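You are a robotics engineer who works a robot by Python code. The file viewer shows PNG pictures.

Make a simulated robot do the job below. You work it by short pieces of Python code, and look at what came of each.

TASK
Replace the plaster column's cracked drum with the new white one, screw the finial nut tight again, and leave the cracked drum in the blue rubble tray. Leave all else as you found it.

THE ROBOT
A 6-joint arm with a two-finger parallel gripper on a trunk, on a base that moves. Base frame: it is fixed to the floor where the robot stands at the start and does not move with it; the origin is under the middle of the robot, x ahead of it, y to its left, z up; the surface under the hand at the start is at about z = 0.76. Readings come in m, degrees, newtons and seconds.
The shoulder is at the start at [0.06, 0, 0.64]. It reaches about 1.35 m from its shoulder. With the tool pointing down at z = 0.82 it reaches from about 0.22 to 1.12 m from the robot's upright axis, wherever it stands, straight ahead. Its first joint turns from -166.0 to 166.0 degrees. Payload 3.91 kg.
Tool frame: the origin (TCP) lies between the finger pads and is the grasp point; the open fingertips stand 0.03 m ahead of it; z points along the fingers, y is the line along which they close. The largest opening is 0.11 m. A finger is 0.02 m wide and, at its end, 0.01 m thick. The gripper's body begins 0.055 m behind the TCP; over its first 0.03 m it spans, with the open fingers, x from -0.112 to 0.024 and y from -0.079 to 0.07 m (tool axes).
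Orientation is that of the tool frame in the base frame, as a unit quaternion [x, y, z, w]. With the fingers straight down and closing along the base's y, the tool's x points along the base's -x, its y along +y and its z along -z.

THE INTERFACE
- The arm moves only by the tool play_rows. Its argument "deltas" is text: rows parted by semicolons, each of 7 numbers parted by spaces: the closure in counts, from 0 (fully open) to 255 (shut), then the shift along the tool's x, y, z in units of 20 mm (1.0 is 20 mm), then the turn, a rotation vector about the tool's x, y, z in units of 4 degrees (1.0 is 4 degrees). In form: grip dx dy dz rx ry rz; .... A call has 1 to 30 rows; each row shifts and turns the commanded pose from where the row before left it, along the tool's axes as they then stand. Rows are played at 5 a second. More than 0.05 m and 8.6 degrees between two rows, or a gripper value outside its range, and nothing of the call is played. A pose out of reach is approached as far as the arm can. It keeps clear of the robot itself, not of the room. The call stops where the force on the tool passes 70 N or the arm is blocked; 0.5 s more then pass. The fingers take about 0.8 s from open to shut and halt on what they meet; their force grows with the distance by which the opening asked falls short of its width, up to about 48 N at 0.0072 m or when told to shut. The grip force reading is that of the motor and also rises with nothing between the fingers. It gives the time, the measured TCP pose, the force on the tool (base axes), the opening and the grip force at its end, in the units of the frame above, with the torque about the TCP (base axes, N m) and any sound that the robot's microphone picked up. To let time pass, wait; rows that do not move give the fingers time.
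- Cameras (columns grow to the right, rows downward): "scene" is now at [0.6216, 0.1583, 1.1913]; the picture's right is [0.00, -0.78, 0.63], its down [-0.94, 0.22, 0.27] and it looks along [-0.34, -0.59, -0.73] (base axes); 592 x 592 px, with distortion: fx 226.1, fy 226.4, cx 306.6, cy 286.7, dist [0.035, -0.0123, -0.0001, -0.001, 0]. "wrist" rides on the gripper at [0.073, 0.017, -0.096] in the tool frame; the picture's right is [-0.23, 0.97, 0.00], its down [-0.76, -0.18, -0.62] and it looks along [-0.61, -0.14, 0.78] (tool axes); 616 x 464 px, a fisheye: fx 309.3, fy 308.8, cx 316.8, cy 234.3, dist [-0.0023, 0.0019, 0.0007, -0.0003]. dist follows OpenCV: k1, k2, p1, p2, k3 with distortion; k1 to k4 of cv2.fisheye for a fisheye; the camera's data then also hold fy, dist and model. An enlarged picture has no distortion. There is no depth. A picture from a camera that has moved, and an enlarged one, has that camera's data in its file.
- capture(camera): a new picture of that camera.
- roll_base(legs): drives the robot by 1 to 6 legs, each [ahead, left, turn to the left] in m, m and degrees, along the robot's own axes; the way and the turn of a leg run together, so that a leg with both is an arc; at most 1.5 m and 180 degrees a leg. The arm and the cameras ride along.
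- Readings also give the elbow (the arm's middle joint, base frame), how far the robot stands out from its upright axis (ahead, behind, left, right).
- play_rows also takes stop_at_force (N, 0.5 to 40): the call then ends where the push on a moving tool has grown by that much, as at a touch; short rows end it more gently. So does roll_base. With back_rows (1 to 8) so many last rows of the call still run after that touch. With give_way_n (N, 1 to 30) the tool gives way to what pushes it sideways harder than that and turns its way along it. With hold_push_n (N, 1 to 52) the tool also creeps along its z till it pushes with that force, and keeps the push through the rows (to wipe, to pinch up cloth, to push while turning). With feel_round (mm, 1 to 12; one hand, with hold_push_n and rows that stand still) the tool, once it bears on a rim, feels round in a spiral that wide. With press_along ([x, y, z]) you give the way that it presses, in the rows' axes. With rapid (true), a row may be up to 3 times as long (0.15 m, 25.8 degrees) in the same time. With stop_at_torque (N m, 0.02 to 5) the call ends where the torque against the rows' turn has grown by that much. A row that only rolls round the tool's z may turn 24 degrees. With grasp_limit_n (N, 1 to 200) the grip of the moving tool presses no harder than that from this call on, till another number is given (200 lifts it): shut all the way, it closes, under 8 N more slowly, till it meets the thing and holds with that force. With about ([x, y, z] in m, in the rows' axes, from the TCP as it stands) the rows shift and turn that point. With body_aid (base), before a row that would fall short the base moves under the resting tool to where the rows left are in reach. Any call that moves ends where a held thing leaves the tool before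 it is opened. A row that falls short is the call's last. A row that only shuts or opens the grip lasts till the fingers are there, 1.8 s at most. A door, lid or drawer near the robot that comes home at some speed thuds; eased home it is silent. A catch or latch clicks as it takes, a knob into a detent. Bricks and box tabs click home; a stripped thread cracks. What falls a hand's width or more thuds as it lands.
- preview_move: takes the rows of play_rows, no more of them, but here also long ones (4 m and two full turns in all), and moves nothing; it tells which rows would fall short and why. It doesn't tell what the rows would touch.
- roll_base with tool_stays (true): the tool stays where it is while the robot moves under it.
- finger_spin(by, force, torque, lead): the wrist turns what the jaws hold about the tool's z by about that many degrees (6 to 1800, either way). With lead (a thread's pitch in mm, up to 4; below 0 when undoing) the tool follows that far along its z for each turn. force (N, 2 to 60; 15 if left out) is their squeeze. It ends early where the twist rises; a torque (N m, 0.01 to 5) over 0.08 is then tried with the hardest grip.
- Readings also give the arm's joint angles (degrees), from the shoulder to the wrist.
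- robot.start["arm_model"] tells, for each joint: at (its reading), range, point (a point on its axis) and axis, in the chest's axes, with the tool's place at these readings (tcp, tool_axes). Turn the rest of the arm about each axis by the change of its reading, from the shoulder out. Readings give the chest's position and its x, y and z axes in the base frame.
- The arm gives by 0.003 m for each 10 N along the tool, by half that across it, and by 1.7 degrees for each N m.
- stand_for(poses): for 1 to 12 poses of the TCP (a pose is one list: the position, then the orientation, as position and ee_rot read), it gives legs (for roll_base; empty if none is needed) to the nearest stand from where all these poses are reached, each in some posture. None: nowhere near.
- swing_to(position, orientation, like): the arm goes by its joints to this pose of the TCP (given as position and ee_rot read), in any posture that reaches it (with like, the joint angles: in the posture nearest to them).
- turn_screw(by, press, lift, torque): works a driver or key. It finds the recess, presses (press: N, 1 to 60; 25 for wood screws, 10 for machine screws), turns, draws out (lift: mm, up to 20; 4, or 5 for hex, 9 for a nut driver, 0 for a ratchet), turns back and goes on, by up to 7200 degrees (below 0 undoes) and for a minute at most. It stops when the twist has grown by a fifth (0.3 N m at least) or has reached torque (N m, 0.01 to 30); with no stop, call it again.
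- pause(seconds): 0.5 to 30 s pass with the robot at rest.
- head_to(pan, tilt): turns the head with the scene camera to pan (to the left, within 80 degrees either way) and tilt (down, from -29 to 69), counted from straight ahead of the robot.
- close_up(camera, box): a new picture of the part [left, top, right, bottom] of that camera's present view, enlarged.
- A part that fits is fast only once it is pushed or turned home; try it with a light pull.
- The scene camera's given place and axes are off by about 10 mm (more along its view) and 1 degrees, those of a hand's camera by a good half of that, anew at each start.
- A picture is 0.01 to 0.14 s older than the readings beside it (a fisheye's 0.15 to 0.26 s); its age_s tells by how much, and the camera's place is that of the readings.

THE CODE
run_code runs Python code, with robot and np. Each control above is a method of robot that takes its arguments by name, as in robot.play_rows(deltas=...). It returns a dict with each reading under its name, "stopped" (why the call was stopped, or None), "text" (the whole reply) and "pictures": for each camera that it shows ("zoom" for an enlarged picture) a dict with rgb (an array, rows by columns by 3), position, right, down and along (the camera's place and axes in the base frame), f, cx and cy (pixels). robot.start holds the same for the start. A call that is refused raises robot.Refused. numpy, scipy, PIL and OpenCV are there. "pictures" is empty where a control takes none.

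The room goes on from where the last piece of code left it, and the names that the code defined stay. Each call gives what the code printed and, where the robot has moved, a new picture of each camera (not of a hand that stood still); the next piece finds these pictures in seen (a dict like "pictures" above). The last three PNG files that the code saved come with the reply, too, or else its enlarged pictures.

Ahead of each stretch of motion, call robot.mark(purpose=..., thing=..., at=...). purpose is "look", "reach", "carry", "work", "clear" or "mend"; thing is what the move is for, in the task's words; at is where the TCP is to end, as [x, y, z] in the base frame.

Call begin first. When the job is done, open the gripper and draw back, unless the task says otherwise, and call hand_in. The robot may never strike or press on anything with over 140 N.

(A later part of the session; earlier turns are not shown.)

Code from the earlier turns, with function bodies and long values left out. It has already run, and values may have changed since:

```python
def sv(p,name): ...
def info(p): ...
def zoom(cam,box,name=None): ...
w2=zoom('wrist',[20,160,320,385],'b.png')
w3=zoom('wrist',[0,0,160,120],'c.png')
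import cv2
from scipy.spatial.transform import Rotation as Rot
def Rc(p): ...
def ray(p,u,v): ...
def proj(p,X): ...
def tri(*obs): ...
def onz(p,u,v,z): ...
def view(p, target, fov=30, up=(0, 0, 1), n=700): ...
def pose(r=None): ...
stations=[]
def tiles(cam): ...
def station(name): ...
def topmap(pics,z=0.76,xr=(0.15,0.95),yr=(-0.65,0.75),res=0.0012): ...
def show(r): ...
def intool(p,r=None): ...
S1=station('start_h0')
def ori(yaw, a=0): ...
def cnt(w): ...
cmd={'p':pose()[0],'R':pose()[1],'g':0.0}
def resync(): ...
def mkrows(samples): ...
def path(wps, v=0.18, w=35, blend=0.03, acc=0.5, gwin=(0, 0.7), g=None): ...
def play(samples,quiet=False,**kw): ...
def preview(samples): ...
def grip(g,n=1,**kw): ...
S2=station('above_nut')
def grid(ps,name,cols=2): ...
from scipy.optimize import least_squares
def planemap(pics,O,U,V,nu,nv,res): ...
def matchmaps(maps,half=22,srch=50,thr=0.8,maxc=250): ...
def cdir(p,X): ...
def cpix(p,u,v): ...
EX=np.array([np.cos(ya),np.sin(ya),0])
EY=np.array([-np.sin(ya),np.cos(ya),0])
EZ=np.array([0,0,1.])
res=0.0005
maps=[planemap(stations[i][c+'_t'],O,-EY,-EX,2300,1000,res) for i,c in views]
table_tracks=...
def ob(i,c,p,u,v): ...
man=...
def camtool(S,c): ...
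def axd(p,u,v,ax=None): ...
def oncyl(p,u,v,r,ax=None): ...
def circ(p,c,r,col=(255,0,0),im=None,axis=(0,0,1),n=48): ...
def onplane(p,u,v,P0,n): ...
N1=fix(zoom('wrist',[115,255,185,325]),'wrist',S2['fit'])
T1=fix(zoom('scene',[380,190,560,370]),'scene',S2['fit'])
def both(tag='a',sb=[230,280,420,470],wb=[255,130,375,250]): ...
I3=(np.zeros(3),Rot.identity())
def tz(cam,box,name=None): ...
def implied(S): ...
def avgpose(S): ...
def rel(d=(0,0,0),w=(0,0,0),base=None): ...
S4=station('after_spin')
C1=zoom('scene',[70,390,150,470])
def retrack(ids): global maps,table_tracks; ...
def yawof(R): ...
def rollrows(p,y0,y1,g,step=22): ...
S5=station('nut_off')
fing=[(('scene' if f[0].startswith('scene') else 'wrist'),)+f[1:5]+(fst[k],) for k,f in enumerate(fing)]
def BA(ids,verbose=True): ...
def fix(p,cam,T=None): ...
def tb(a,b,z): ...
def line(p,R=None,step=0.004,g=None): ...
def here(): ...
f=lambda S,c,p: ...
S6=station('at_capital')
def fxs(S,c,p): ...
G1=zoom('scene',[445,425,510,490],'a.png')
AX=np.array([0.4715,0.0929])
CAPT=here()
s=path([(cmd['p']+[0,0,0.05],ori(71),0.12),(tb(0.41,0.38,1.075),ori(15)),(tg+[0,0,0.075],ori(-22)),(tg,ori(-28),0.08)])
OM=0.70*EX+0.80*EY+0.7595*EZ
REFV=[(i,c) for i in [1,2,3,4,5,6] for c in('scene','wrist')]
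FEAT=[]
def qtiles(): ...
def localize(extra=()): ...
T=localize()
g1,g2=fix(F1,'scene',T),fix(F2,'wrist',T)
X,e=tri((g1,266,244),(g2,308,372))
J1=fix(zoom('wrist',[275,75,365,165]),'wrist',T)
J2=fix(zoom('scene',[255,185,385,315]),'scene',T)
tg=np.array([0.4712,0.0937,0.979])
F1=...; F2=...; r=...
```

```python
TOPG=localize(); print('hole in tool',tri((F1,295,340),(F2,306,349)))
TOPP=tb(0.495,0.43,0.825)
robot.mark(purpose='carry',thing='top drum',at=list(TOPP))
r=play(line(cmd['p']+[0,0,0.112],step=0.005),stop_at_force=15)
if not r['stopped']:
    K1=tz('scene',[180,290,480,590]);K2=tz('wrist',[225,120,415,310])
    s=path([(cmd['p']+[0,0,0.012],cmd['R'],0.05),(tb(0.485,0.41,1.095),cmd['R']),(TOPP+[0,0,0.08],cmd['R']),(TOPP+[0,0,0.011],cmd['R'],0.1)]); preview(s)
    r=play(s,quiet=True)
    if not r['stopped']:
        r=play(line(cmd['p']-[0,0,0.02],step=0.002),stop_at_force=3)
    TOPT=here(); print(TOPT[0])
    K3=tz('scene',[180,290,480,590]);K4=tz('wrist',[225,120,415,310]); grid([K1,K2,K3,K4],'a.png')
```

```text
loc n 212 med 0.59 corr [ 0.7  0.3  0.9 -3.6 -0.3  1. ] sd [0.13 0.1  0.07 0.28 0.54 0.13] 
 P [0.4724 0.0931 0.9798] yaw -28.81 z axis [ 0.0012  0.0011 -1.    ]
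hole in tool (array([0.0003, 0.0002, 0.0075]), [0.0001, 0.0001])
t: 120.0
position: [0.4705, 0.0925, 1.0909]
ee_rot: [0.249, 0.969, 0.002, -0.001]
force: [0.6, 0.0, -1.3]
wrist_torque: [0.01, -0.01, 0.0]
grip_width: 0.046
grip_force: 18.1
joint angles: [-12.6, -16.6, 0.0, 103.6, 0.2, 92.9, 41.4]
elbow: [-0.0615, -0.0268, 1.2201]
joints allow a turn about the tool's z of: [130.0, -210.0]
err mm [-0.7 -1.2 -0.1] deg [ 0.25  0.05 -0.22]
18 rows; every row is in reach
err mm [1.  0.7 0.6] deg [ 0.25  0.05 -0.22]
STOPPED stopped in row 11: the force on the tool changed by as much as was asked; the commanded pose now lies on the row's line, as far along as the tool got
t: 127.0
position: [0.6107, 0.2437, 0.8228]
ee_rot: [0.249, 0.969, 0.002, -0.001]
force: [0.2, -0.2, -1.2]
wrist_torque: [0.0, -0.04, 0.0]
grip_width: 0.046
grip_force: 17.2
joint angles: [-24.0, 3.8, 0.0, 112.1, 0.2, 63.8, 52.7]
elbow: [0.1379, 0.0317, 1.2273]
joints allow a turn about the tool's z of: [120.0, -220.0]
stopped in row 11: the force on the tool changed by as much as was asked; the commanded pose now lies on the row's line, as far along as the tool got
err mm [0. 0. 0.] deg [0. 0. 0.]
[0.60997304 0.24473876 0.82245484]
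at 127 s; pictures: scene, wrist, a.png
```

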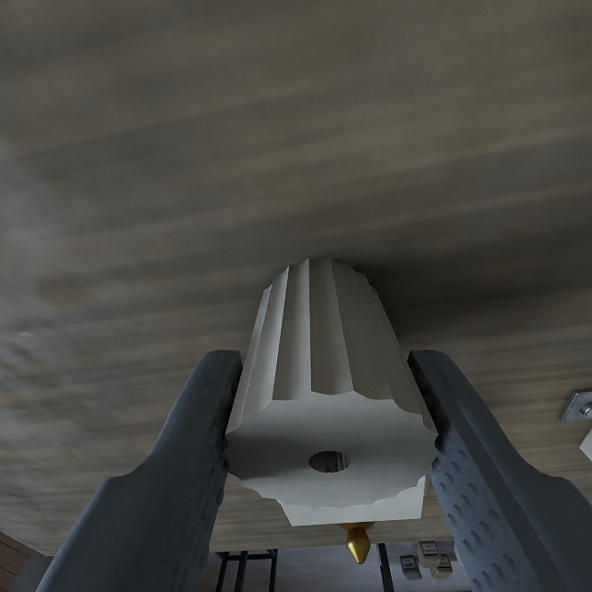

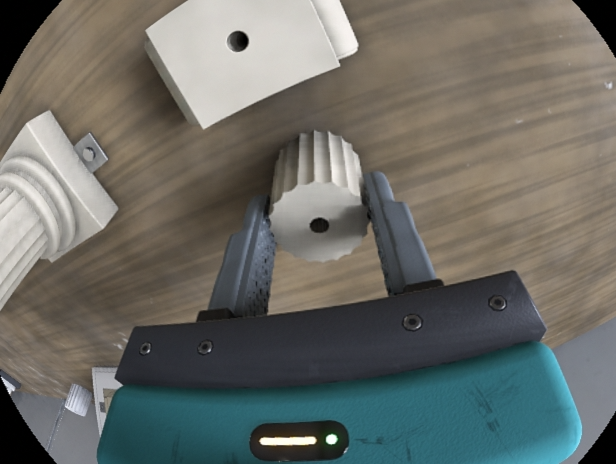

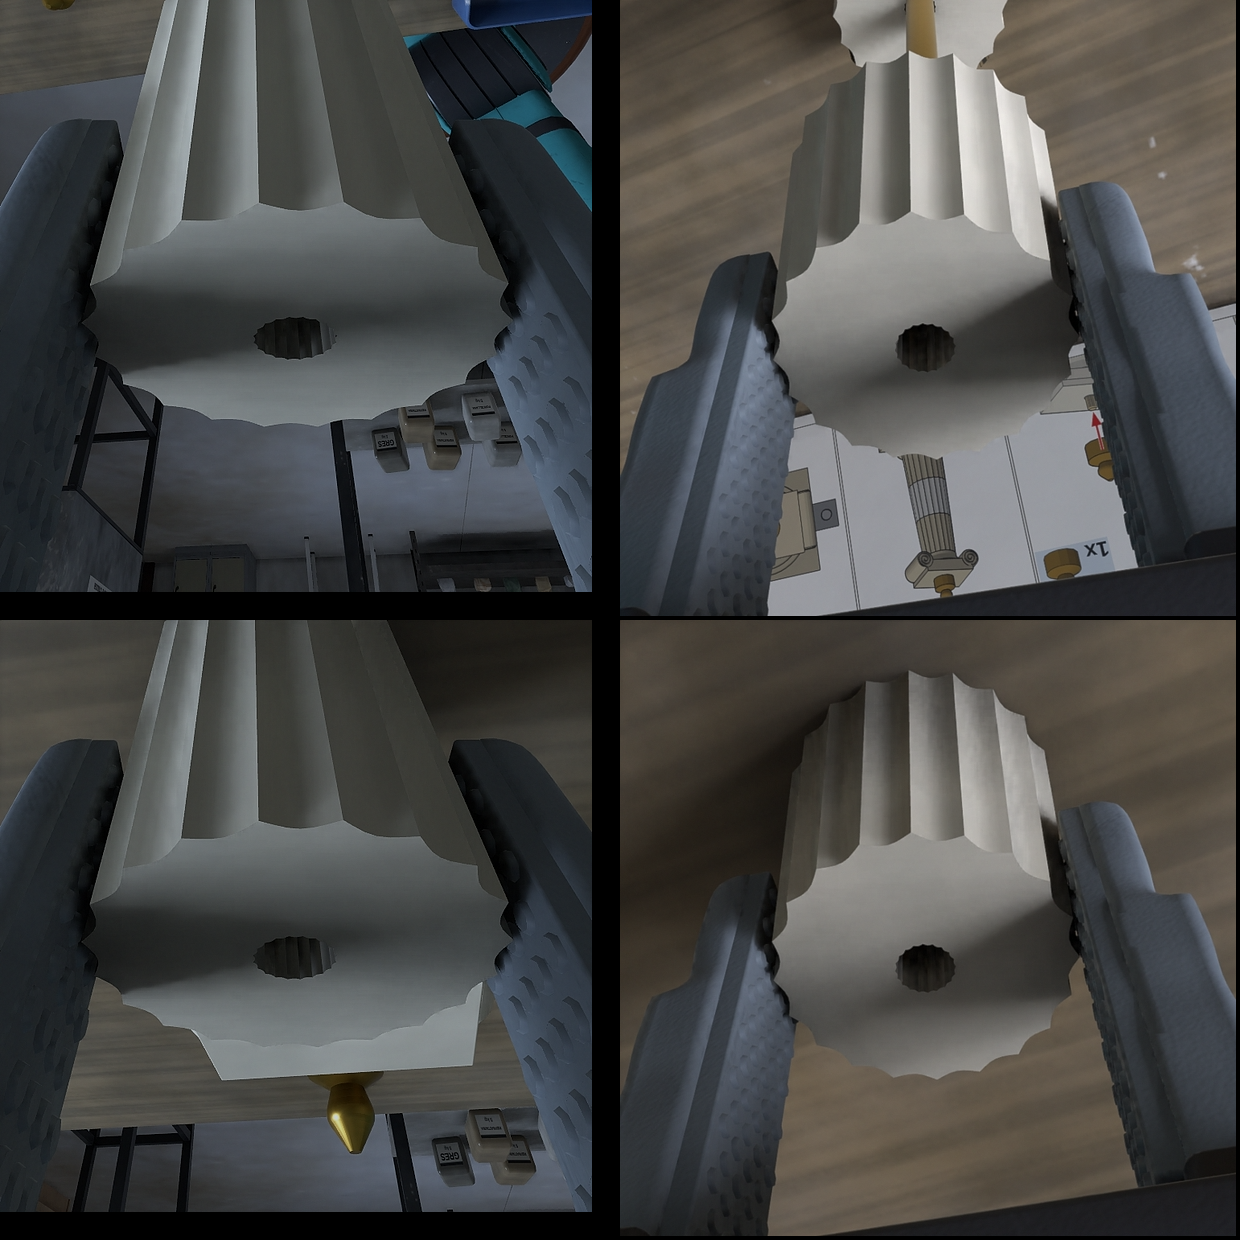

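```python
cmd['p'],cmd['R']=TOPT
robot.mark(purpose='clear',thing='top drum',at=list(cmd['p']))
LEAN=28; ZG=0.018
def tcp(G,R): return np.array(G,float)-R.apply([0,0,ZG])
RM=ori(-101,LEAN)
# check reach of the later poses first
for G,R in (([*AX,0.898],RM),([*AX,1.07],RM),(tb(0.32,0.02,0.8),ori(-109,LEAN)),([0.6225,-0.4514,0.797],ori(-175,LEAN))):
    print(robot.preview_move(deltas=mkrows([(cmd['p']+[0,0,0.25],ori(-60),0),(tcp([*AX,1.07],RM),RM,0),(tcp(G,R),R,0)]))['text'])
grip(cnt(0.07),quiet=True)
robot.mark(purpose='reach',thing='cracked drum',at=list(tcp([*AX,0.898],RM)))
s=path([(cmd['p']+[0,0,0.05],cmd['R'],0.12),(tb(0.47,0.38,1.085),ori(-75,12)),(tcp([*AX,1.075],RM),ori(-98,26)),(tcp([*AX,1.03],RM),RM,0.1),(tcp([*AX,0.945],RM),RM,0.08)],g=cnt(0.075)); preview(s)
r=play(s+[s[-1]])
F1=tz('scene',[170,150,490,470]);F2=tz('wrist',[230,110,400,280]);grid([F1,F2],'a.png')
```

```text
every row is in reach
every row is in reach
every row is in reach
every row is in reach
err mm [-1.3  1.5 -1.4] deg [-0.07  0.09  0.03]
24 rows; every row is in reach
t: 133.3
position: [0.4685, 0.0854, 0.9608]
ee_rot: [0.747, 0.619, 0.187, -0.153]
force: [-0.1, -0.2, -0.7]
wrist_torque: [-0.02, -0.01, 0.02]
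grip_width: 0.0762
grip_force: 0.1
joint angles: [1.4, -19.6, 0.0, 121.9, 28.6, 74.6, 92.3]
elbow: [-0.0942, 0.0045, 1.2155]
joints allow a turn about the tool's z of: [80.0, -260.0]
err mm [-1.4  0.8 -0.1] deg [-0.06 -0.16  0.25]
at 133 s; pictures: scene, wrist, a.png
```

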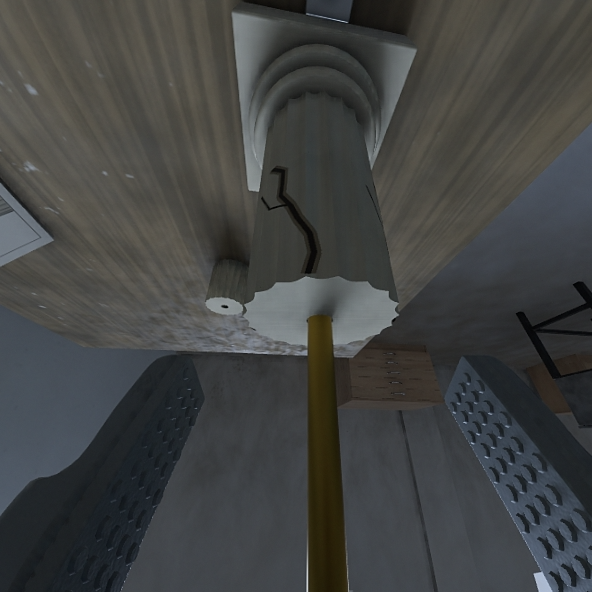

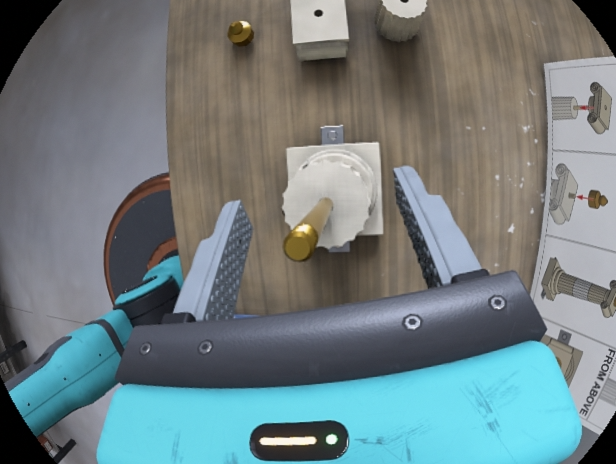

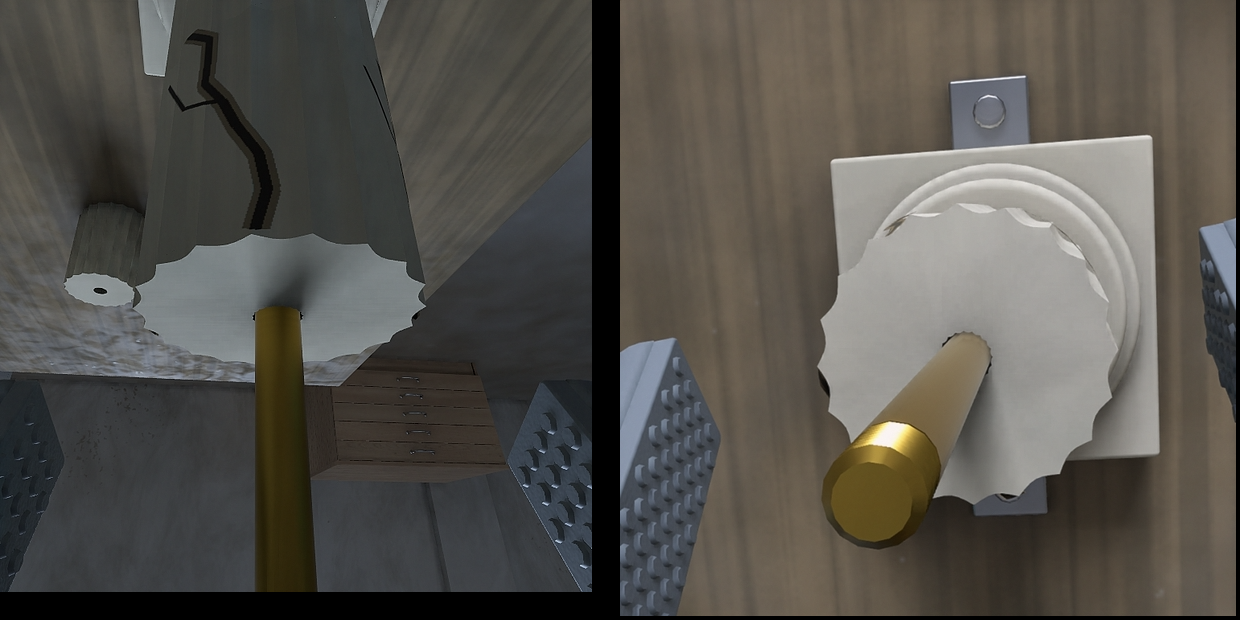

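```python
S7=station('lean'); avgpose(S7)
D5=zoom('scene',[130,335,230,435]);D6=zoom('scene',[425,335,525,435])
for p in (D5,D6): print(proj(fix(p,'scene',I3),[[sx*0.0095,sy*(0.0762/2+0.0007),0.03] for sy in(-1,1) for sx in(-1,1)]).round(0).tolist())
D7=zoom('scene',[225,0,425,200])
grid([D5,D6,D7],'a.png')
```

```text
[[1973.0, 116.0], [1862.0, 376.0], [350.0, 118.0], [436.0, 375.0]]
[[232.0, 116.0], [121.0, 376.0], [-1394.0, 118.0], [-1308.0, 376.0]]
at 133 s; pictures: a.png
```

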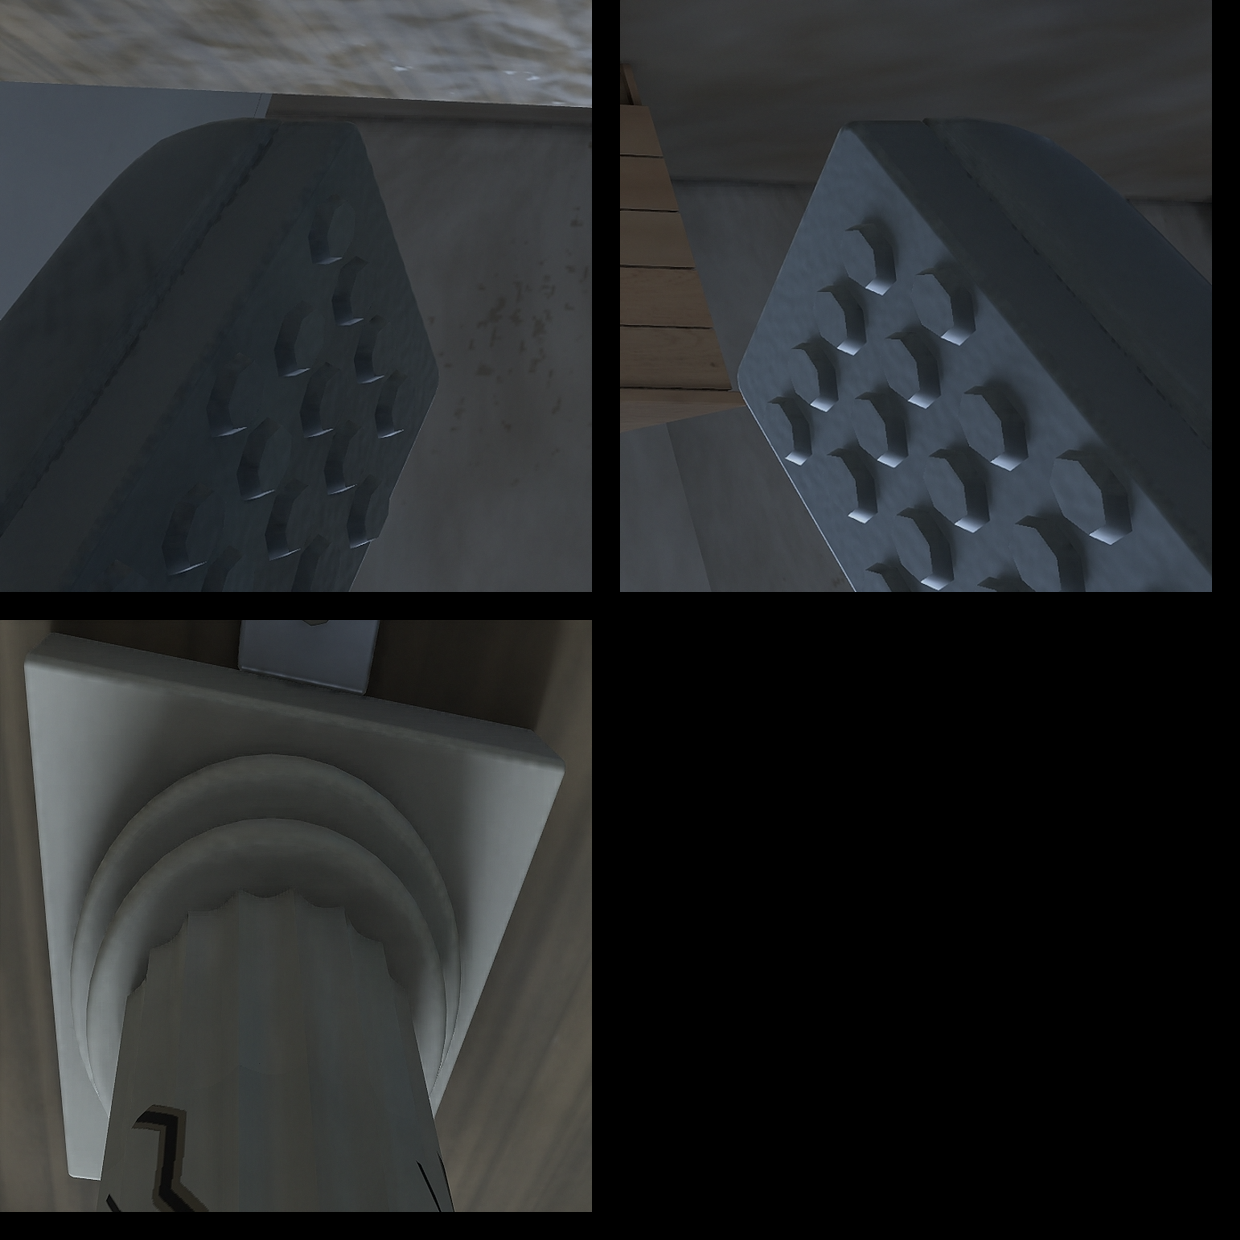

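```python
fing+=[('scene',cpix(D5,356,123),-1,1,.0758,7),('scene',cpix(D5,441,381),1,1,.0758,7),('scene',cpix(D6,225,122),-1,-1,.0758,7),('scene',cpix(D6,115,381),1,-1,.0758,7)]
man['rod']+=[ob(7,'wrist',F2,252,502)]; man['sc+']+=[ob(7,'wrist',F2,369,111)]
man['mid']=[ob(7,'wrist',F2,346,356),ob(7,'scene',F1,278,317)]
man['newhole']+=[ob(6,'scene',G1,364,448)]
ids=[1,2,3,4,5,6,7]; retrack(ids); PT,ZT_=BA(ids)
T=S7['fit']; print(T[0],yawof(T[1]),T[1].apply([0,0,1]), 'G',T[0]+T[1].apply([0,0,ZG]))
g1,g2=fix(F1,'scene',T),fix(F2,'wrist',T); X=PT['mid']
for p,u,v in((g2,339,203),(g2,387,207),(g2,200,320),(g2,498,344),(g2,400,499),(g1,250,234),(g1,312,233)):
    d=onz(p,u,v,X[2])-X; print(round(np.linalg.norm(d),4),round(np.degrees(np.arctan2(d[1],d[0])),1))
# tray rim corners
for o in (((f(S2,'scene',T1),120,143),(f(S5,'scene',S5['scene']),181,196),(f(S1,'wrist',w3),468,470)),
          ((f(S2,'scene',T1),559,146),(f(S1,'wrist',w3),246,438),(f(S5,'wrist',S5['wrist']),561,90)),
          ((f(S2,'scene',T1),422,416),(f(S1,'wrist',w3),87,153),(f(S5,'wrist',S5['wrist']),552,179)),
          ((f(S2,'scene',T1),57,413),(f(S1,'wrist',w3),388,215),(f(S5,'wrist',S5['wrist']),447,194))):
    X,e=tri(*o); print('tray',round(X@EX,3),round(X@EY,3),X[2],e)
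X,e=tri((f(S2,'wrist',S2['wrist']),207,240),(f(S1,'wrist',w2),303,141),(f(S5,'scene',S5['scene']),165,354)); print('sheet BR',X@EX,X@EY,X[2],e)
Y=onplane(f(S1,'wrist',w2),198,368,X,EY); print('sheet TR',Y@EX,Y@EY,Y[2]); print('new',PT['newhole']@EX,PT['newhole']@EY)
```

```text
n 211 med res 0.24060299874314917 man [0.6 1.1 1.6 0.4 0.3 2.7 0.1 0.8 0.2 0.8 1.1 2.3 1.4 0.5 0.4 0.4 0.6 0.5 1.1 0.7 0.8 1.7 0.3 1.3 0.1 2.5 0.3 1.3 0.1 0.8 0.8 0.4 0.4 1.7 0.5 1.3 2.1 1.  0.5
 0.8 0.1 0.2 0.2 0.6 0.8 0.5 0.4 0.1 0.3 0.5 0.3 0.1 0.2 0.4 0.7 0.6 1.4 0.4] fing [1.4 0.5 1.4 0.6 0.5 1.7 0.4 0.5 0.6 1.8 0.6 1.7 0.9 1.1 0.7 1.1 1.  0.6 0.4 0.8 0.2 0.4 0.2 0.2]
obs per view [[68, 106], [112, 131], [94, 96], [58, 174], [49, 184], [8, 52], [73, 51]]
scene [ 1.9  6.4  7.  -4.4 -8.8  4.1] sd [0.1 0.1 0.7 0.5 0.8 1. ]
wrist [ 9.4  0.9 -5.2 -4.1  4.2  4.7] sd [0.2 0.1 0.8 0.5 0.7 1.1]
W [-1.9 -1.3 -0.3  0.1 -0.  -0. ] sd [0.1 0.  0.3 0.1 0.1 0.4]
pose corr [[ 0.5  0.   0.2 -0.3 -0.   0. ]
 [ 0.3  0.1 -0.7 -0.4 -0.2 -0.5]
 [ 0.2 -0.6  0.1  0.1  0.7  0. ]
 [-0.2  0.5  0.1  1.6 -0.5  0.2]
 [-0.4  0.4  0.4  0.1 -0.4  0.5]
 [-0.1 -0.1  0.  -0.5 -0.3 -0.3]
 [-0.1 -0.3 -0.1 -0.3  0.4 -0.3]]
zt,h,d,ztip [0.7602 0.0095 0.0007 0.0296] [0.0008 0.0001 0.0001 0.0006]
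tip [0.4717 0.0932 1.037 ] [0.3 0.2 0.6]
ab++ [0.5085 0.1157 1.0042] [0.2 0.3 0.7]
ab+- [0.4871 0.0528 1.0042] [0.2 0.3 0.6]
ab-+ [0.4564 0.1339 1.004 ] [0.2 0.2 0.6]
ab-- [0.4347 0.0703 1.0041] [0.3 0.3 0.7]
sc+ [0.4903 0.1478 0.7667] [0.4 0.4 1.7]
sc- [0.4526 0.0388 0.7655] [0.5 0.6 2.3]
newhole [ 0.6226 -0.4504  0.8163] [2.1 6.  3.1]
tip2 [0.4717 0.093  1.0422] [0.3 0.3 0.6]
rod [0.4715 0.0931 1.0163] [0.2 0.3 0.6]
mid [0.4713 0.0935 0.917 ] [0.3 0.4 0.7]
[0.46836857 0.08472621 0.96017806] -100.74475386671769 [ 0.08933507  0.45912213 -0.88386997] G [0.4699766 0.0929904 0.9442684]
0.0249 69.4
0.0253 51.3
0.0248 143.7
0.0255 -17.3
0.0262 -90.5
0.0252 -90.3
0.0252 -108.6
tray 0.385 0.093 0.7936 [0.0006, 0.0005, 0.0006]
tray 0.382 -0.1 0.7925 [0.0012, 0.002, 0.0011]
tray 0.237 -0.1 0.7917 [0.0013, 0.0019, 0.0024]
tray 0.241 0.092 0.7905 [0.0019, 0.0002, 0.0018]
sheet BR 0.6460237926075689 -0.025885505305728387 0.7656 [0.0007, 0.0007, 0.0001]
sheet TR 0.7836399932466867 -0.025885505305728387 1.0313312762572833
new 0.7353182214903715 -0.2232018878131025
at 133 s; pictures: none, as the robot has not moved
```

```python
AX=np.array([0.4714,0.0932]); ROD=np.array([*AX,1.0163])
cmd['p'],cmd['R']=S7['fit']
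tg=tcp([*AX,0.899],RM)
r=play(line(tg,RM,step=0.005,g=cnt(0.068)),stop_at_force=5)
if not r['stopped']:
    r=grip(255)
M1=tz('scene',[170,150,490,470]);M2=tz('wrist',[230,110,400,280]);grid([M1,M2],'a.png')
```

```text
t: 136.0
position: [0.469, 0.0861, 0.9155]
ee_rot: [0.75, 0.616, 0.187, -0.153]
force: [-0.2, -0.6, 0.0]
wrist_torque: [-0.02, 0.0, -0.01]
grip_width: 0.0677
grip_force: 0.0
joint angles: [1.2, -18.7, 0.0, 126.1, 29.4, 69.9, 90.4]
elbow: [-0.087, 0.0043, 1.2142]
joints allow a turn about the tool's z of: [80.0, -260.0]
err mm [-0.8  1.2  0.6] deg [-0.05 -0.04 -0.22]
t: 137.3
position: [0.4706, 0.0855, 0.9159]
ee_rot: [0.749, 0.616, 0.188, -0.155]
force: [0.3, 1.6, -0.3]
mean force: [-0.02, -0.01, -0.06]
wrist_torque: [0.05, -0.1, -0.01]
grip_width: 0.0515
grip_force: 18.4
joint angles: [1.4, -18.6, 0.0, 126.0, 29.6, 70.0, 90.1]
elbow: [-0.0837, 0.0057, 1.2164]
joints allow a turn about the tool's z of: [80.0, -260.0]
err mm [0.8 0.6 1. ] deg [ 0.21 -0.01 -0.12]
at 137 s; pictures: scene, wrist, a.png
```

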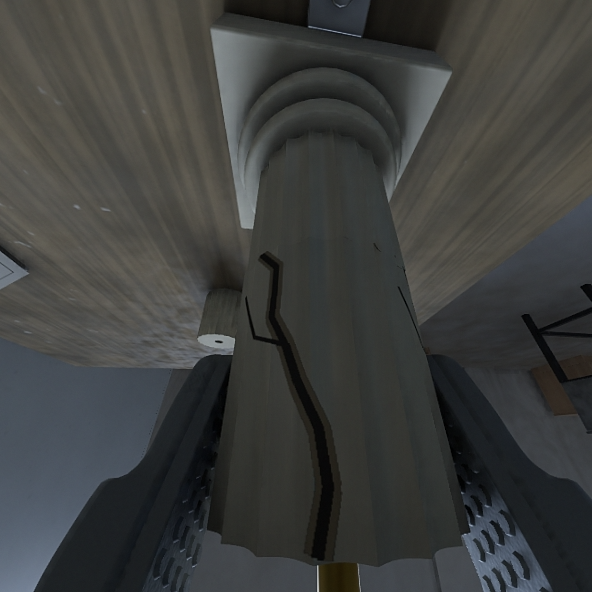

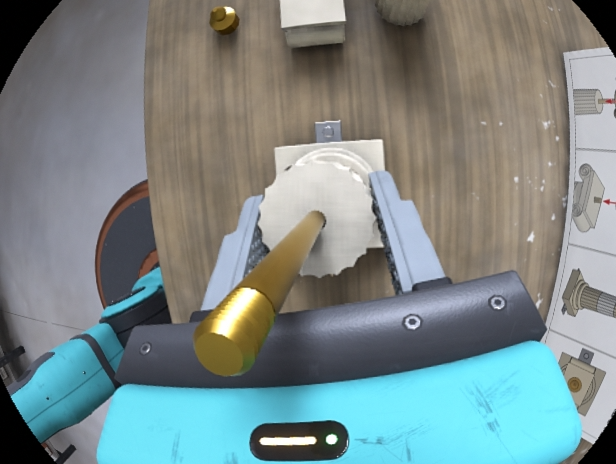

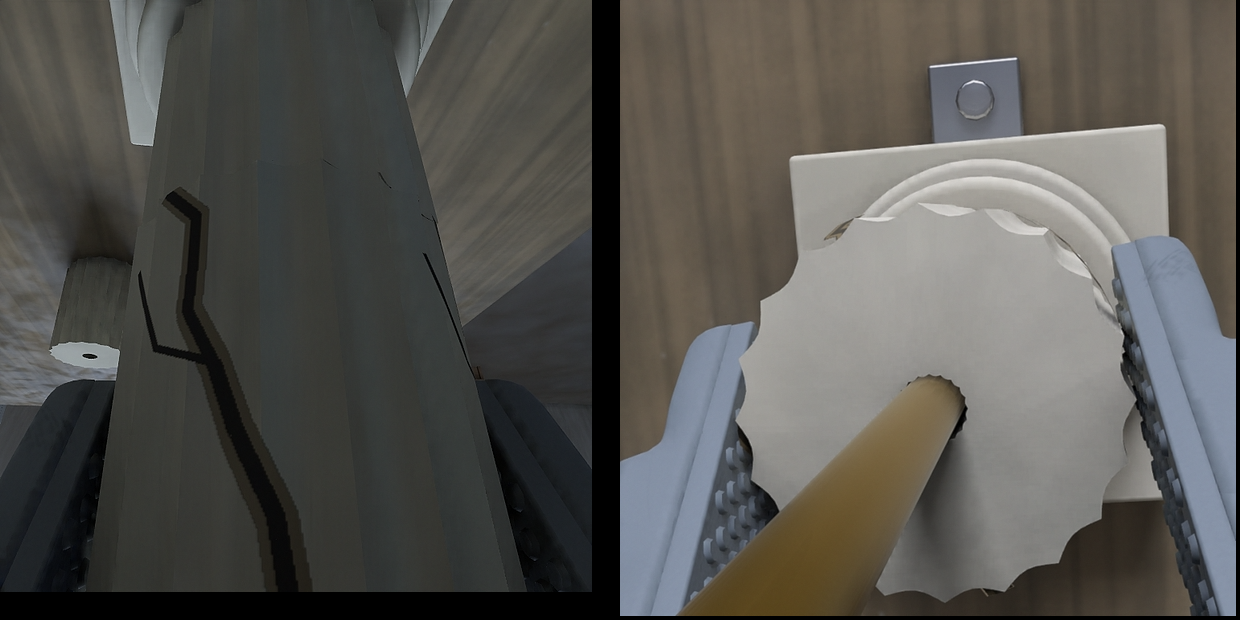

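```python
OM=0.70*EX+0.80*EY+0.7595*EZ
MIDG=localize(extra=[('wrist',robot.capture(camera='wrist')['pictures']['wrist'],221,355,ROD)])
RT=ori(-109,LEAN); TRAY=tcp(tb(0.3115,0.035,0.801),RT)
robot.mark(purpose='carry',thing='cracked drum',at=list(TRAY))
r=play(line(cmd['p']+[0,0,0.163],step=0.0055),stop_at_force=15)
M3=tz('scene',[170,150,490,470]);M4=tz('wrist',[230,110,400,280]);M5=tz('scene',[190,312,470,592]);M6=tz('scene',[245,170,405,330]);grid([M3,M4,M5,M6],'a.png')
```

```text
loc n 64 med 0.23 corr [-0.9  0.3 -0.8  0.5 -2.5 -2.7] sd [0.13 0.11 0.23 0.53 0.86 0.29] 
 P [0.47   0.0857 0.9148] yaw -101.31 z axis [ 0.0933  0.4627 -0.8816]
t: 144.5
position: [0.4716, 0.0874, 1.0781]
ee_rot: [0.75, 0.616, 0.186, -0.154]
force: [0.0, -0.3, -0.7]
wrist_torque: [-0.01, 0.0, 0.0]
grip_width: 0.0513
grip_force: 18.3
joint angles: [1.2, -19.7, 0.0, 109.6, 27.7, 85.5, 98.9]
elbow: [-0.0953, 0.0028, 1.2122]
joints allow a turn about the tool's z of: [70.0, -270.0]
err mm [1.8 2.5 0.2] deg [-0.03  0.11 -0.18]
at 145 s; pictures: scene, wrist, a.png
```

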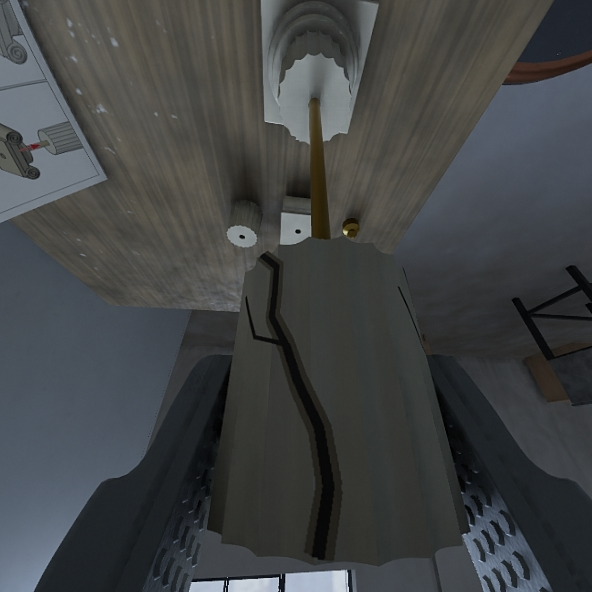

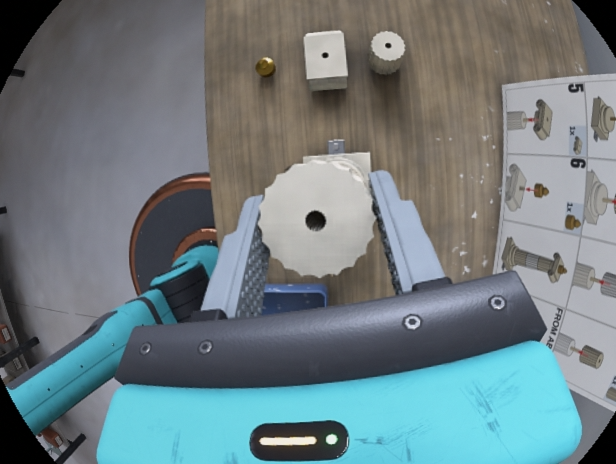

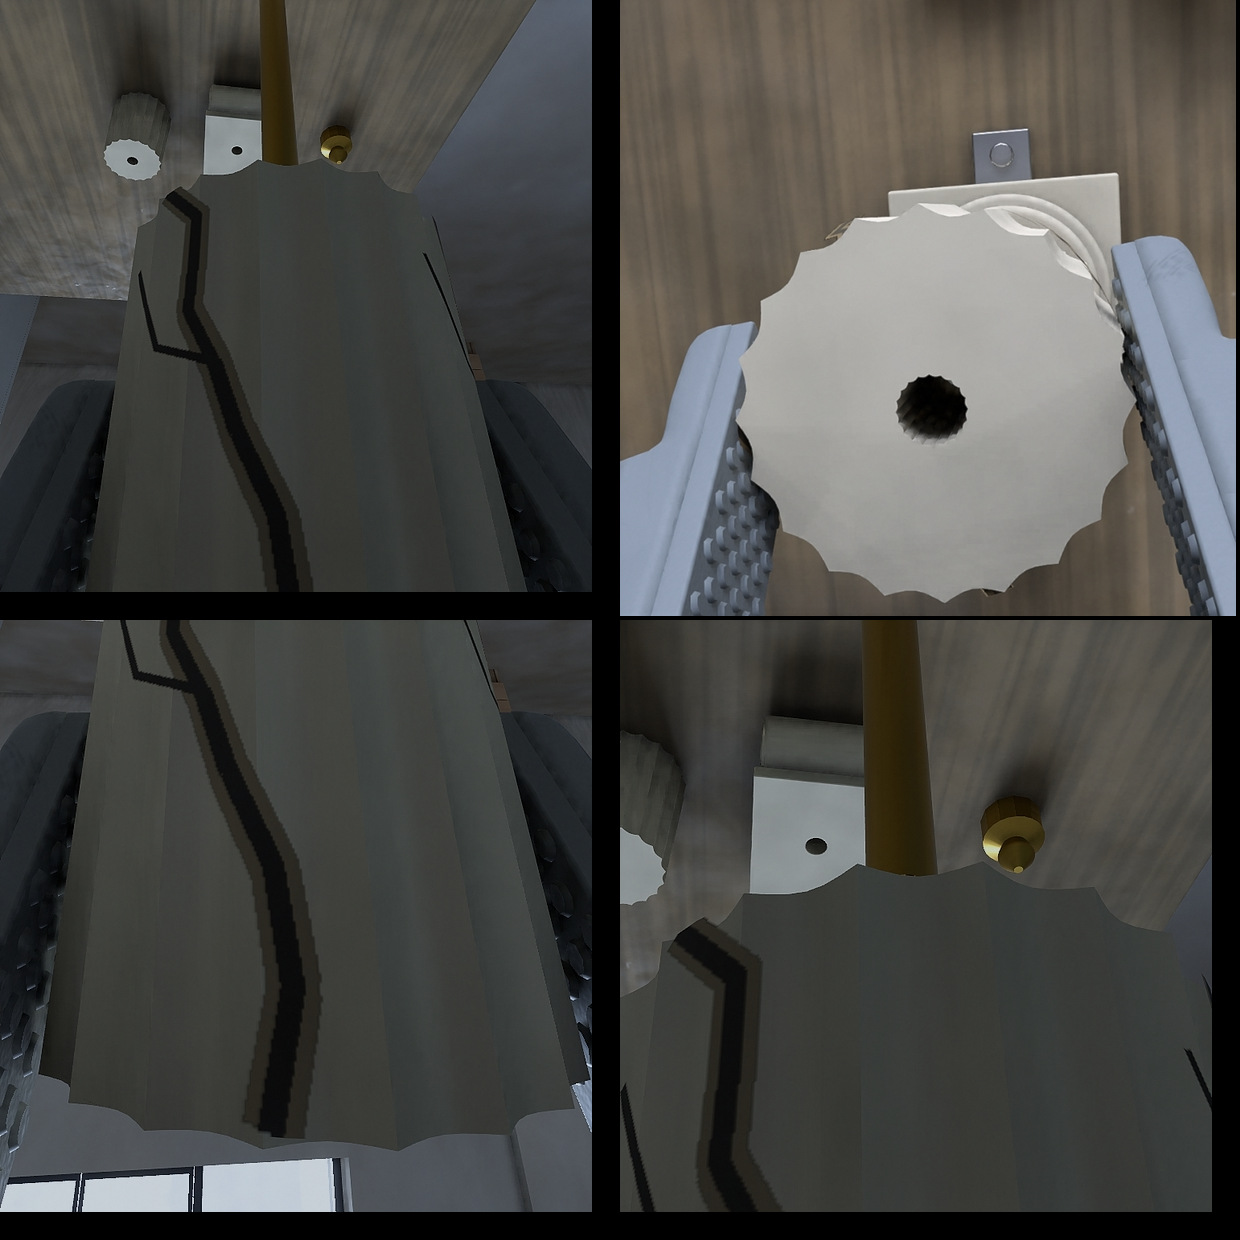

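```python
S8=station('over_rod'); avgpose(S8); T8=localize()
M7=fix(zoom('scene',[240,0,400,160]),'scene',T8); M8=fix(zoom('wrist',[240,10,420,110]),'wrist',T8)
s=path([(cmd['p']+[0,0,0.012],RM,0.05),(np.r_[TRAY[:2],1.06]+0.015*EY,RT),(TRAY+[0,0,0.10],RT),(TRAY+[0,0,0.025],RT,0.1)]); preview(s)
r=play(s)
if not r['stopped']:
    s=line(cmd['p']-[0,0,0.015],step=0.005); p1=s[-1][0]; s+=[(p1-[0,0,0.002*k],RT,255) for k in range(1,10)]
    r=play(s,stop_at_force=3)
M9=tz('wrist',[230,110,400,280]);grid([M7,M8,M9],'a.png')
```

```text
loc n 124 med 0.14 corr [-1.  -0.4  0.2  0.1 -0.4 -0.9] sd [0.24 0.19 0.18 0.43 0.62 0.25] 
 P [0.4706 0.0861 1.0786] yaw -101.26 z axis [ 0.0899  0.4611 -0.8828]
18 rows; every row is in reach
t: 148.5
position: [0.3017, -0.0732, 0.8435]
ee_rot: [0.791, 0.562, 0.196, -0.141]
force: [-0.6, 0.2, -1.7]
wrist_torque: [-0.04, -0.03, 0.01]
grip_width: 0.0513
grip_force: 18.7
joint angles: [38.0, -30.6, 0.0, 141.1, 26.7, 80.5, 64.1]
elbow: [-0.1455, 0.1614, 1.1754]
joints allow a turn about the tool's z of: [100.0, -230.0]
err mm [-1.5  3.1  1.6] deg [ 0.    0.17 -0.17]
STOPPED stopped in row 12: the force on the tool changed by as much as was asked; the commanded pose now lies on the row's line, as far along as the tool got
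t: 151.3
position: [0.3025, -0.0728, 0.8175]
ee_rot: [0.791, 0.562, 0.196, -0.141]
force: [-0.3, 0.9, -1.6]
wrist_torque: [-0.02, 0.01, 0.0]
grip_width: 0.0513
grip_force: 19.0
joint angles: [37.8, -29.4, 0.0, 143.4, 27.0, 77.2, 62.7]
elbow: [-0.1387, 0.1542, 1.1811]
joints allow a turn about the tool's z of: [110.0, -230.0]
stopped in row 12: the force on the tool changed by as much as was asked; the commanded pose now lies on the row's line, as far along as the tool got
err mm [0. 0. 0.] deg [0. 0. 0.]
at 151 s; pictures: scene, wrist, a.png
```

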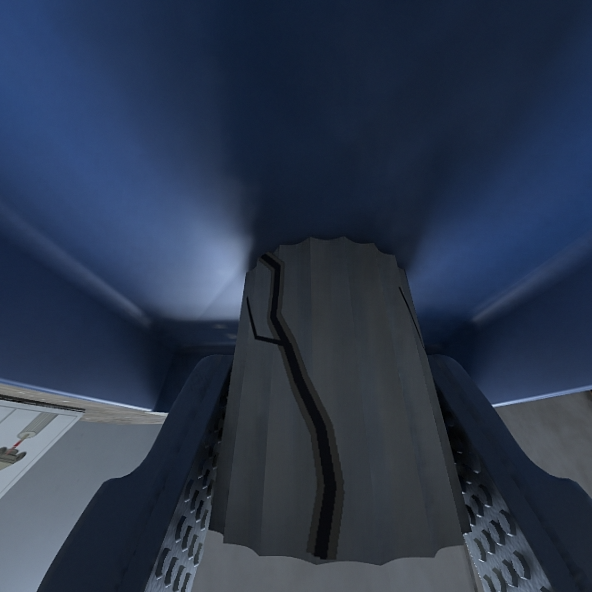

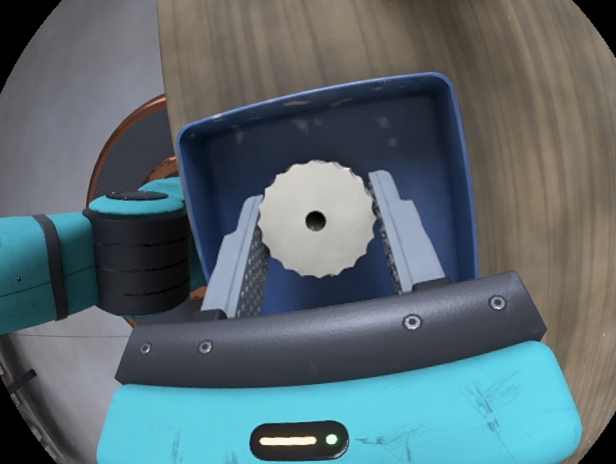

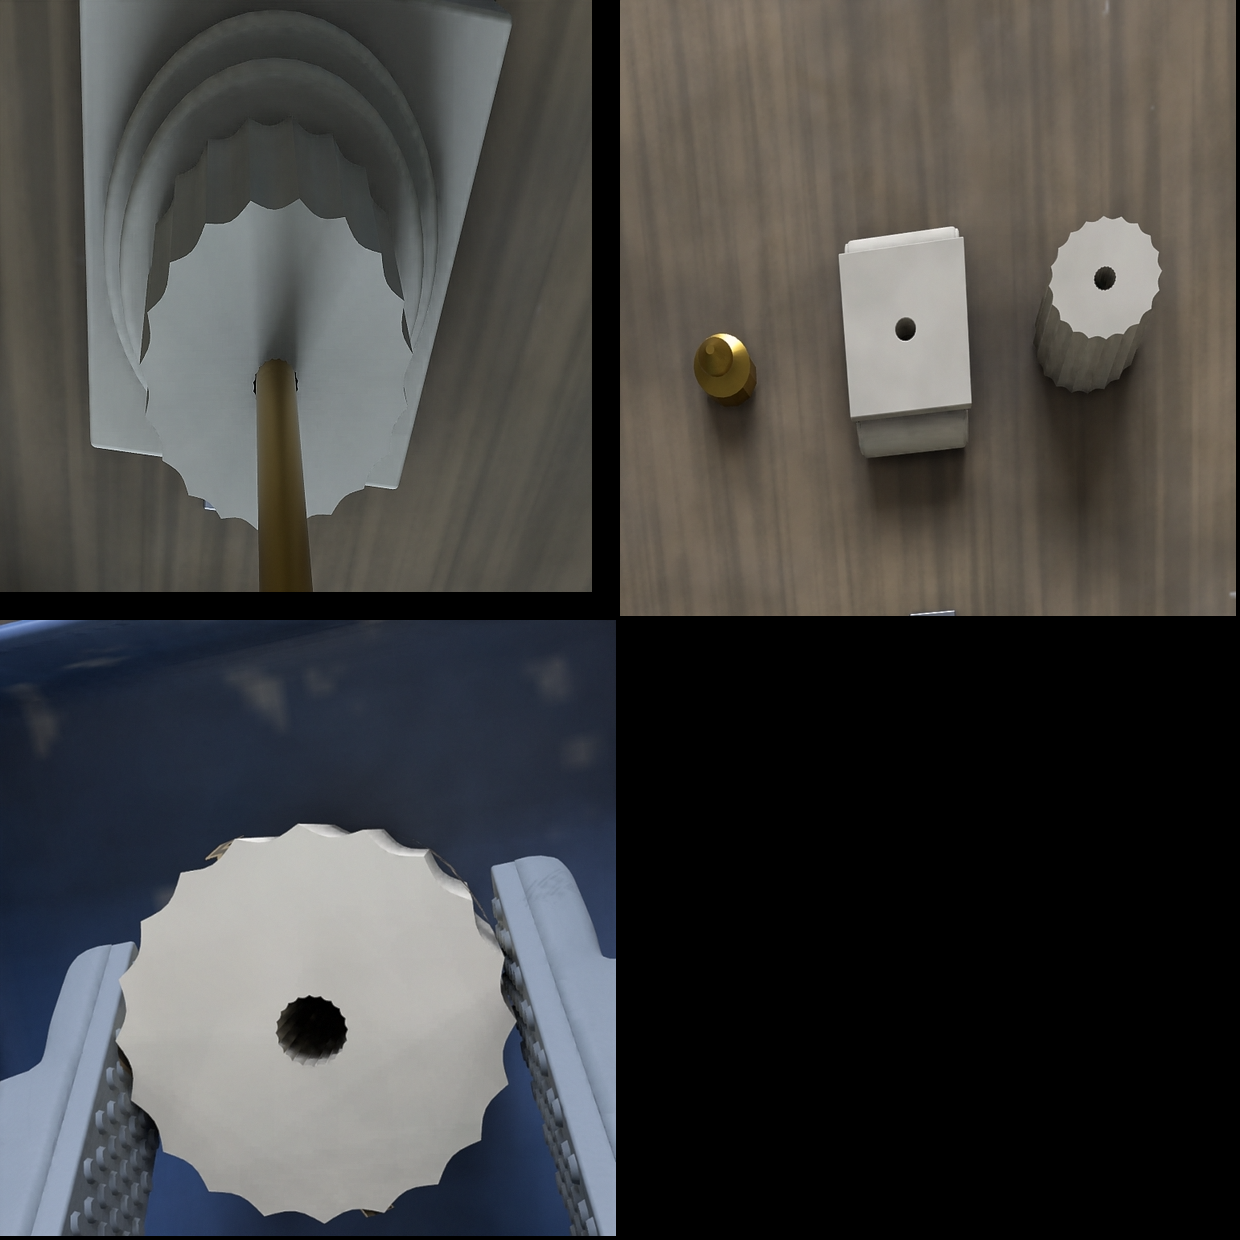

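```python
est=[]
for p,c,vs in((f(S4,'scene',C1),(229,409),[(122,391),(143,428),(199,452),(265,464),(319,456)]),(f(S2,'wrist',N1),(300,356),[(220,344),(238,372),(283,395),(331,402),(368,392)]),(f(S6,'scene',G1),(364,448),[(495,426),(449,480),(374,503),(297,505),(245,488)])):
    X=onz(p,*c,0.8155); est.append(X); print(X,[(round(np.linalg.norm(d),4),round(np.degrees(np.arctan2(d[1],d[0]))%18,1)) for d in [onz(p,*v,0.8155)-X for v in vs]])
NEW=np.mean(est,0)
angs=[np.arctan2(*(onz(p,*v,0.8155)-X)[1::-1]) for v in vs]; a0=np.degrees(np.angle(np.mean(np.exp(20j*np.array(angs)))))/20
yw=a0+9+18*np.round((-109-a0-9)/18); print(NEW,a0,yw)
RN=ori(yw,LEAN)
cmd['p'],cmd['R']=here()
robot.mark(purpose='clear',thing='cracked drum',at=list(cmd['p']))
grip(cnt(0.072),quiet=True)
pre=tcp([*NEW[:2],0.845],RN)
robot.mark(purpose='reach',thing='new white drum',at=list(tcp([*NEW[:2],0.7975],RN)))
s=path([(cmd['p']+[0,0,0.075],cmd['R'],0.1),(pre+[0,0,0.04],RN),(pre,RN,0.08)],g=cnt(0.078),gwin=(0.3,0.7)); preview(s)
r=play(s+[s[-1]])
F1=tz('scene',[170,150,490,470]);F2=tz('wrist',[230,110,400,280]);grid([F1,F2],'a.png')
```

```text
[ 0.6231 -0.4519  0.8155] [(np.float64(0.0249), np.float64(5.4)), (np.float64(0.027), np.float64(6.2)), (np.float64(0.0251), np.float64(2.7)), (np.float64(0.025), np.float64(3.6)), (np.float64(0.0258), np.float64(4.2))]
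[ 0.6231 -0.4524  0.8155] [(np.float64(0.025), np.float64(6.9)), (np.float64(0.0256), np.float64(5.2)), (np.float64(0.0254), np.float64(6.1)), (np.float64(0.0251), np.float64(5.7)), (np.float64(0.025), np.float64(6.2))]
[ 0.6235 -0.453   0.8155] [(np.float64(0.0251), np.float64(2.5)), (np.float64(0.026), np.float64(4.3)), (np.float64(0.0254), np.float64(5.0)), (np.float64(0.0249), np.float64(4.0)), (np.float64(0.0254), np.float64(4.9))]
[ 0.62323333 -0.45243333  0.8155    ] 4.152721282768665 -112.84727871723133
err mm [-1.4  0.2 -0.1] deg [ 0.05 -0.06  0.04]
23 rows; every row is in reach
t: 157.7
position: [0.6192, -0.4606, 0.8626]
ee_rot: [0.807, 0.537, 0.206, -0.134]
force: [0.8, -0.7, -0.5]
wrist_torque: [-0.03, 0.02, 0.0]
grip_width: 0.0782
grip_force: 0.1
joint angles: [46.7, 17.7, 0.0, 92.4, 26.2, 82.6, 59.7]
elbow: [0.213, -0.1643, 1.1909]
joints allow a turn about the tool's z of: [110.0, -230.0]
err mm [-0.8 -0.4  1.7] deg [ 0.3  -0.44  0.06]
at 158 s; pictures: scene, wrist, a.png
```

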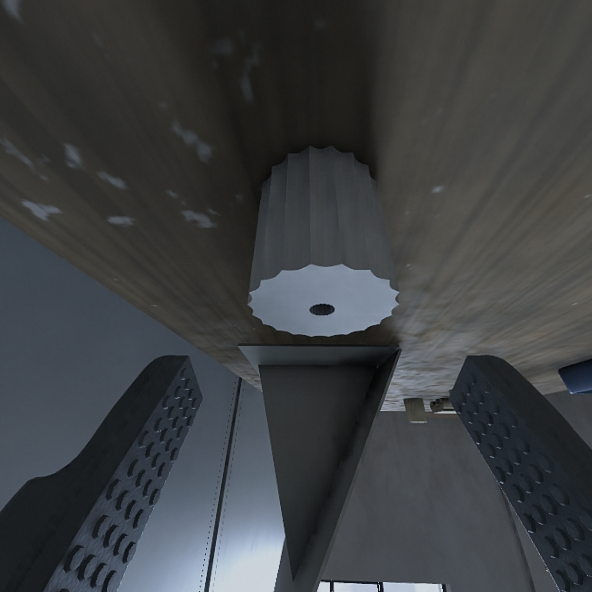

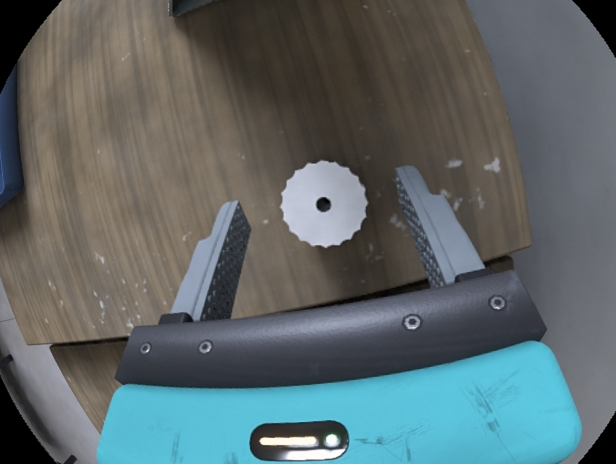

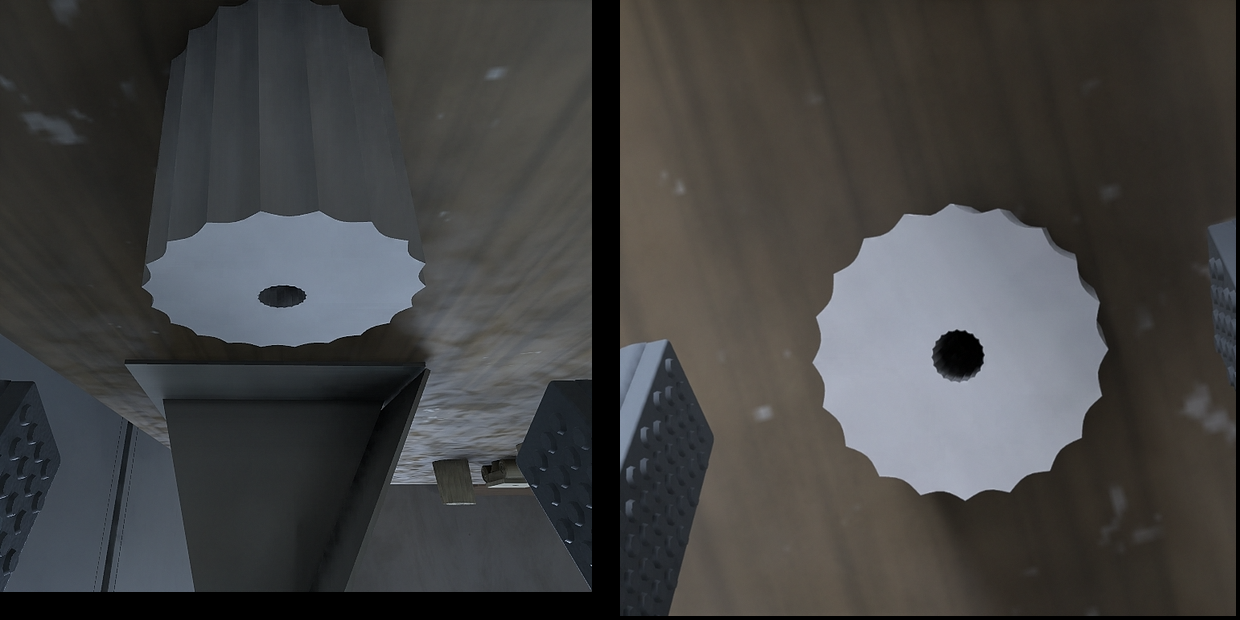

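```python
T=here(); g1,g2=fix(F1,'scene',T),fix(F2,'wrist',T)
X,e=tri((g1,282,296),(g2,338,356)); print(X,e)
ds=[onz(g2,u,v,X[2])-X for u,v in((332,204),(380,208),(193,362),(488,350),(346,501),(391,492))]
print([round(np.linalg.norm(d),4) for d in ds])
a0=np.degrees(np.angle(np.mean([np.exp(20j*np.arctan2(d[1],d[0])) for d in ds])))/20; yw=a0+9+18*np.round((-109-a0-9)/18); print(yw)
RN=ori(yw,LEAN); cmd['p'],cmd['R']=T
tg=tcp(X-[0,0,0.018],RN)
assert np.linalg.norm(X-NEW)<0.006
r=play(line(tg,RN,step=0.005,g=cnt(0.068)),stop_at_force=5)
if not r['stopped']:
    r=grip(255)
N3=tz('scene',[170,150,490,470]);N4=tz('wrist',[230,110,400,280]);N5=tz('scene',[190,312,470,592]);N6=tz('scene',[245,170,405,330]);grid([N3,N4,N5,N6],'a.png')
```

```text
[ 0.6235 -0.4519  0.8154] [0.0003, 0.0003]
[np.float64(0.0253), np.float64(0.0255), np.float64(0.0256), np.float64(0.0251), np.float64(0.0256), np.float64(0.0254)]
-112.67150188584834
t: 160.2
position: [0.6209, -0.4602, 0.8118]
ee_rot: [0.808, 0.538, 0.2, -0.133]
force: [0.4, 0.5, 0.1]
wrist_torque: [-0.03, 0.01, -0.02]
grip_width: 0.0672
grip_force: 0.1
joint angles: [46.3, 19.1, 0.0, 95.7, 25.9, 78.3, 58.1]
elbow: [0.2227, -0.1724, 1.1835]
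joints allow a turn about the tool's z of: [110.0, -230.0]
err mm [ 0.7 -0.5 -1.5] deg [-0.2   0.06 -0.02]
t: 161.7
position: [0.6209, -0.4607, 0.8118]
ee_rot: [0.809, 0.536, 0.202, -0.135]
force: [0.5, 0.4, 1.4]
mean force: [0.21, 0.06, 0.1]
wrist_torque: [0.04, 0.07, -0.03]
grip_width: 0.0523
grip_force: 17.0
joint angles: [46.4, 19.2, 0.0, 95.6, 26.0, 78.3, 58.0]
elbow: [0.2237, -0.1733, 1.1834]
joints allow a turn about the tool's z of: [110.0, -230.0]
err mm [ 0.7 -1.  -1.5] deg [ 0.14  0.06 -0.25]
at 162 s; pictures: scene, wrist, a.png
```

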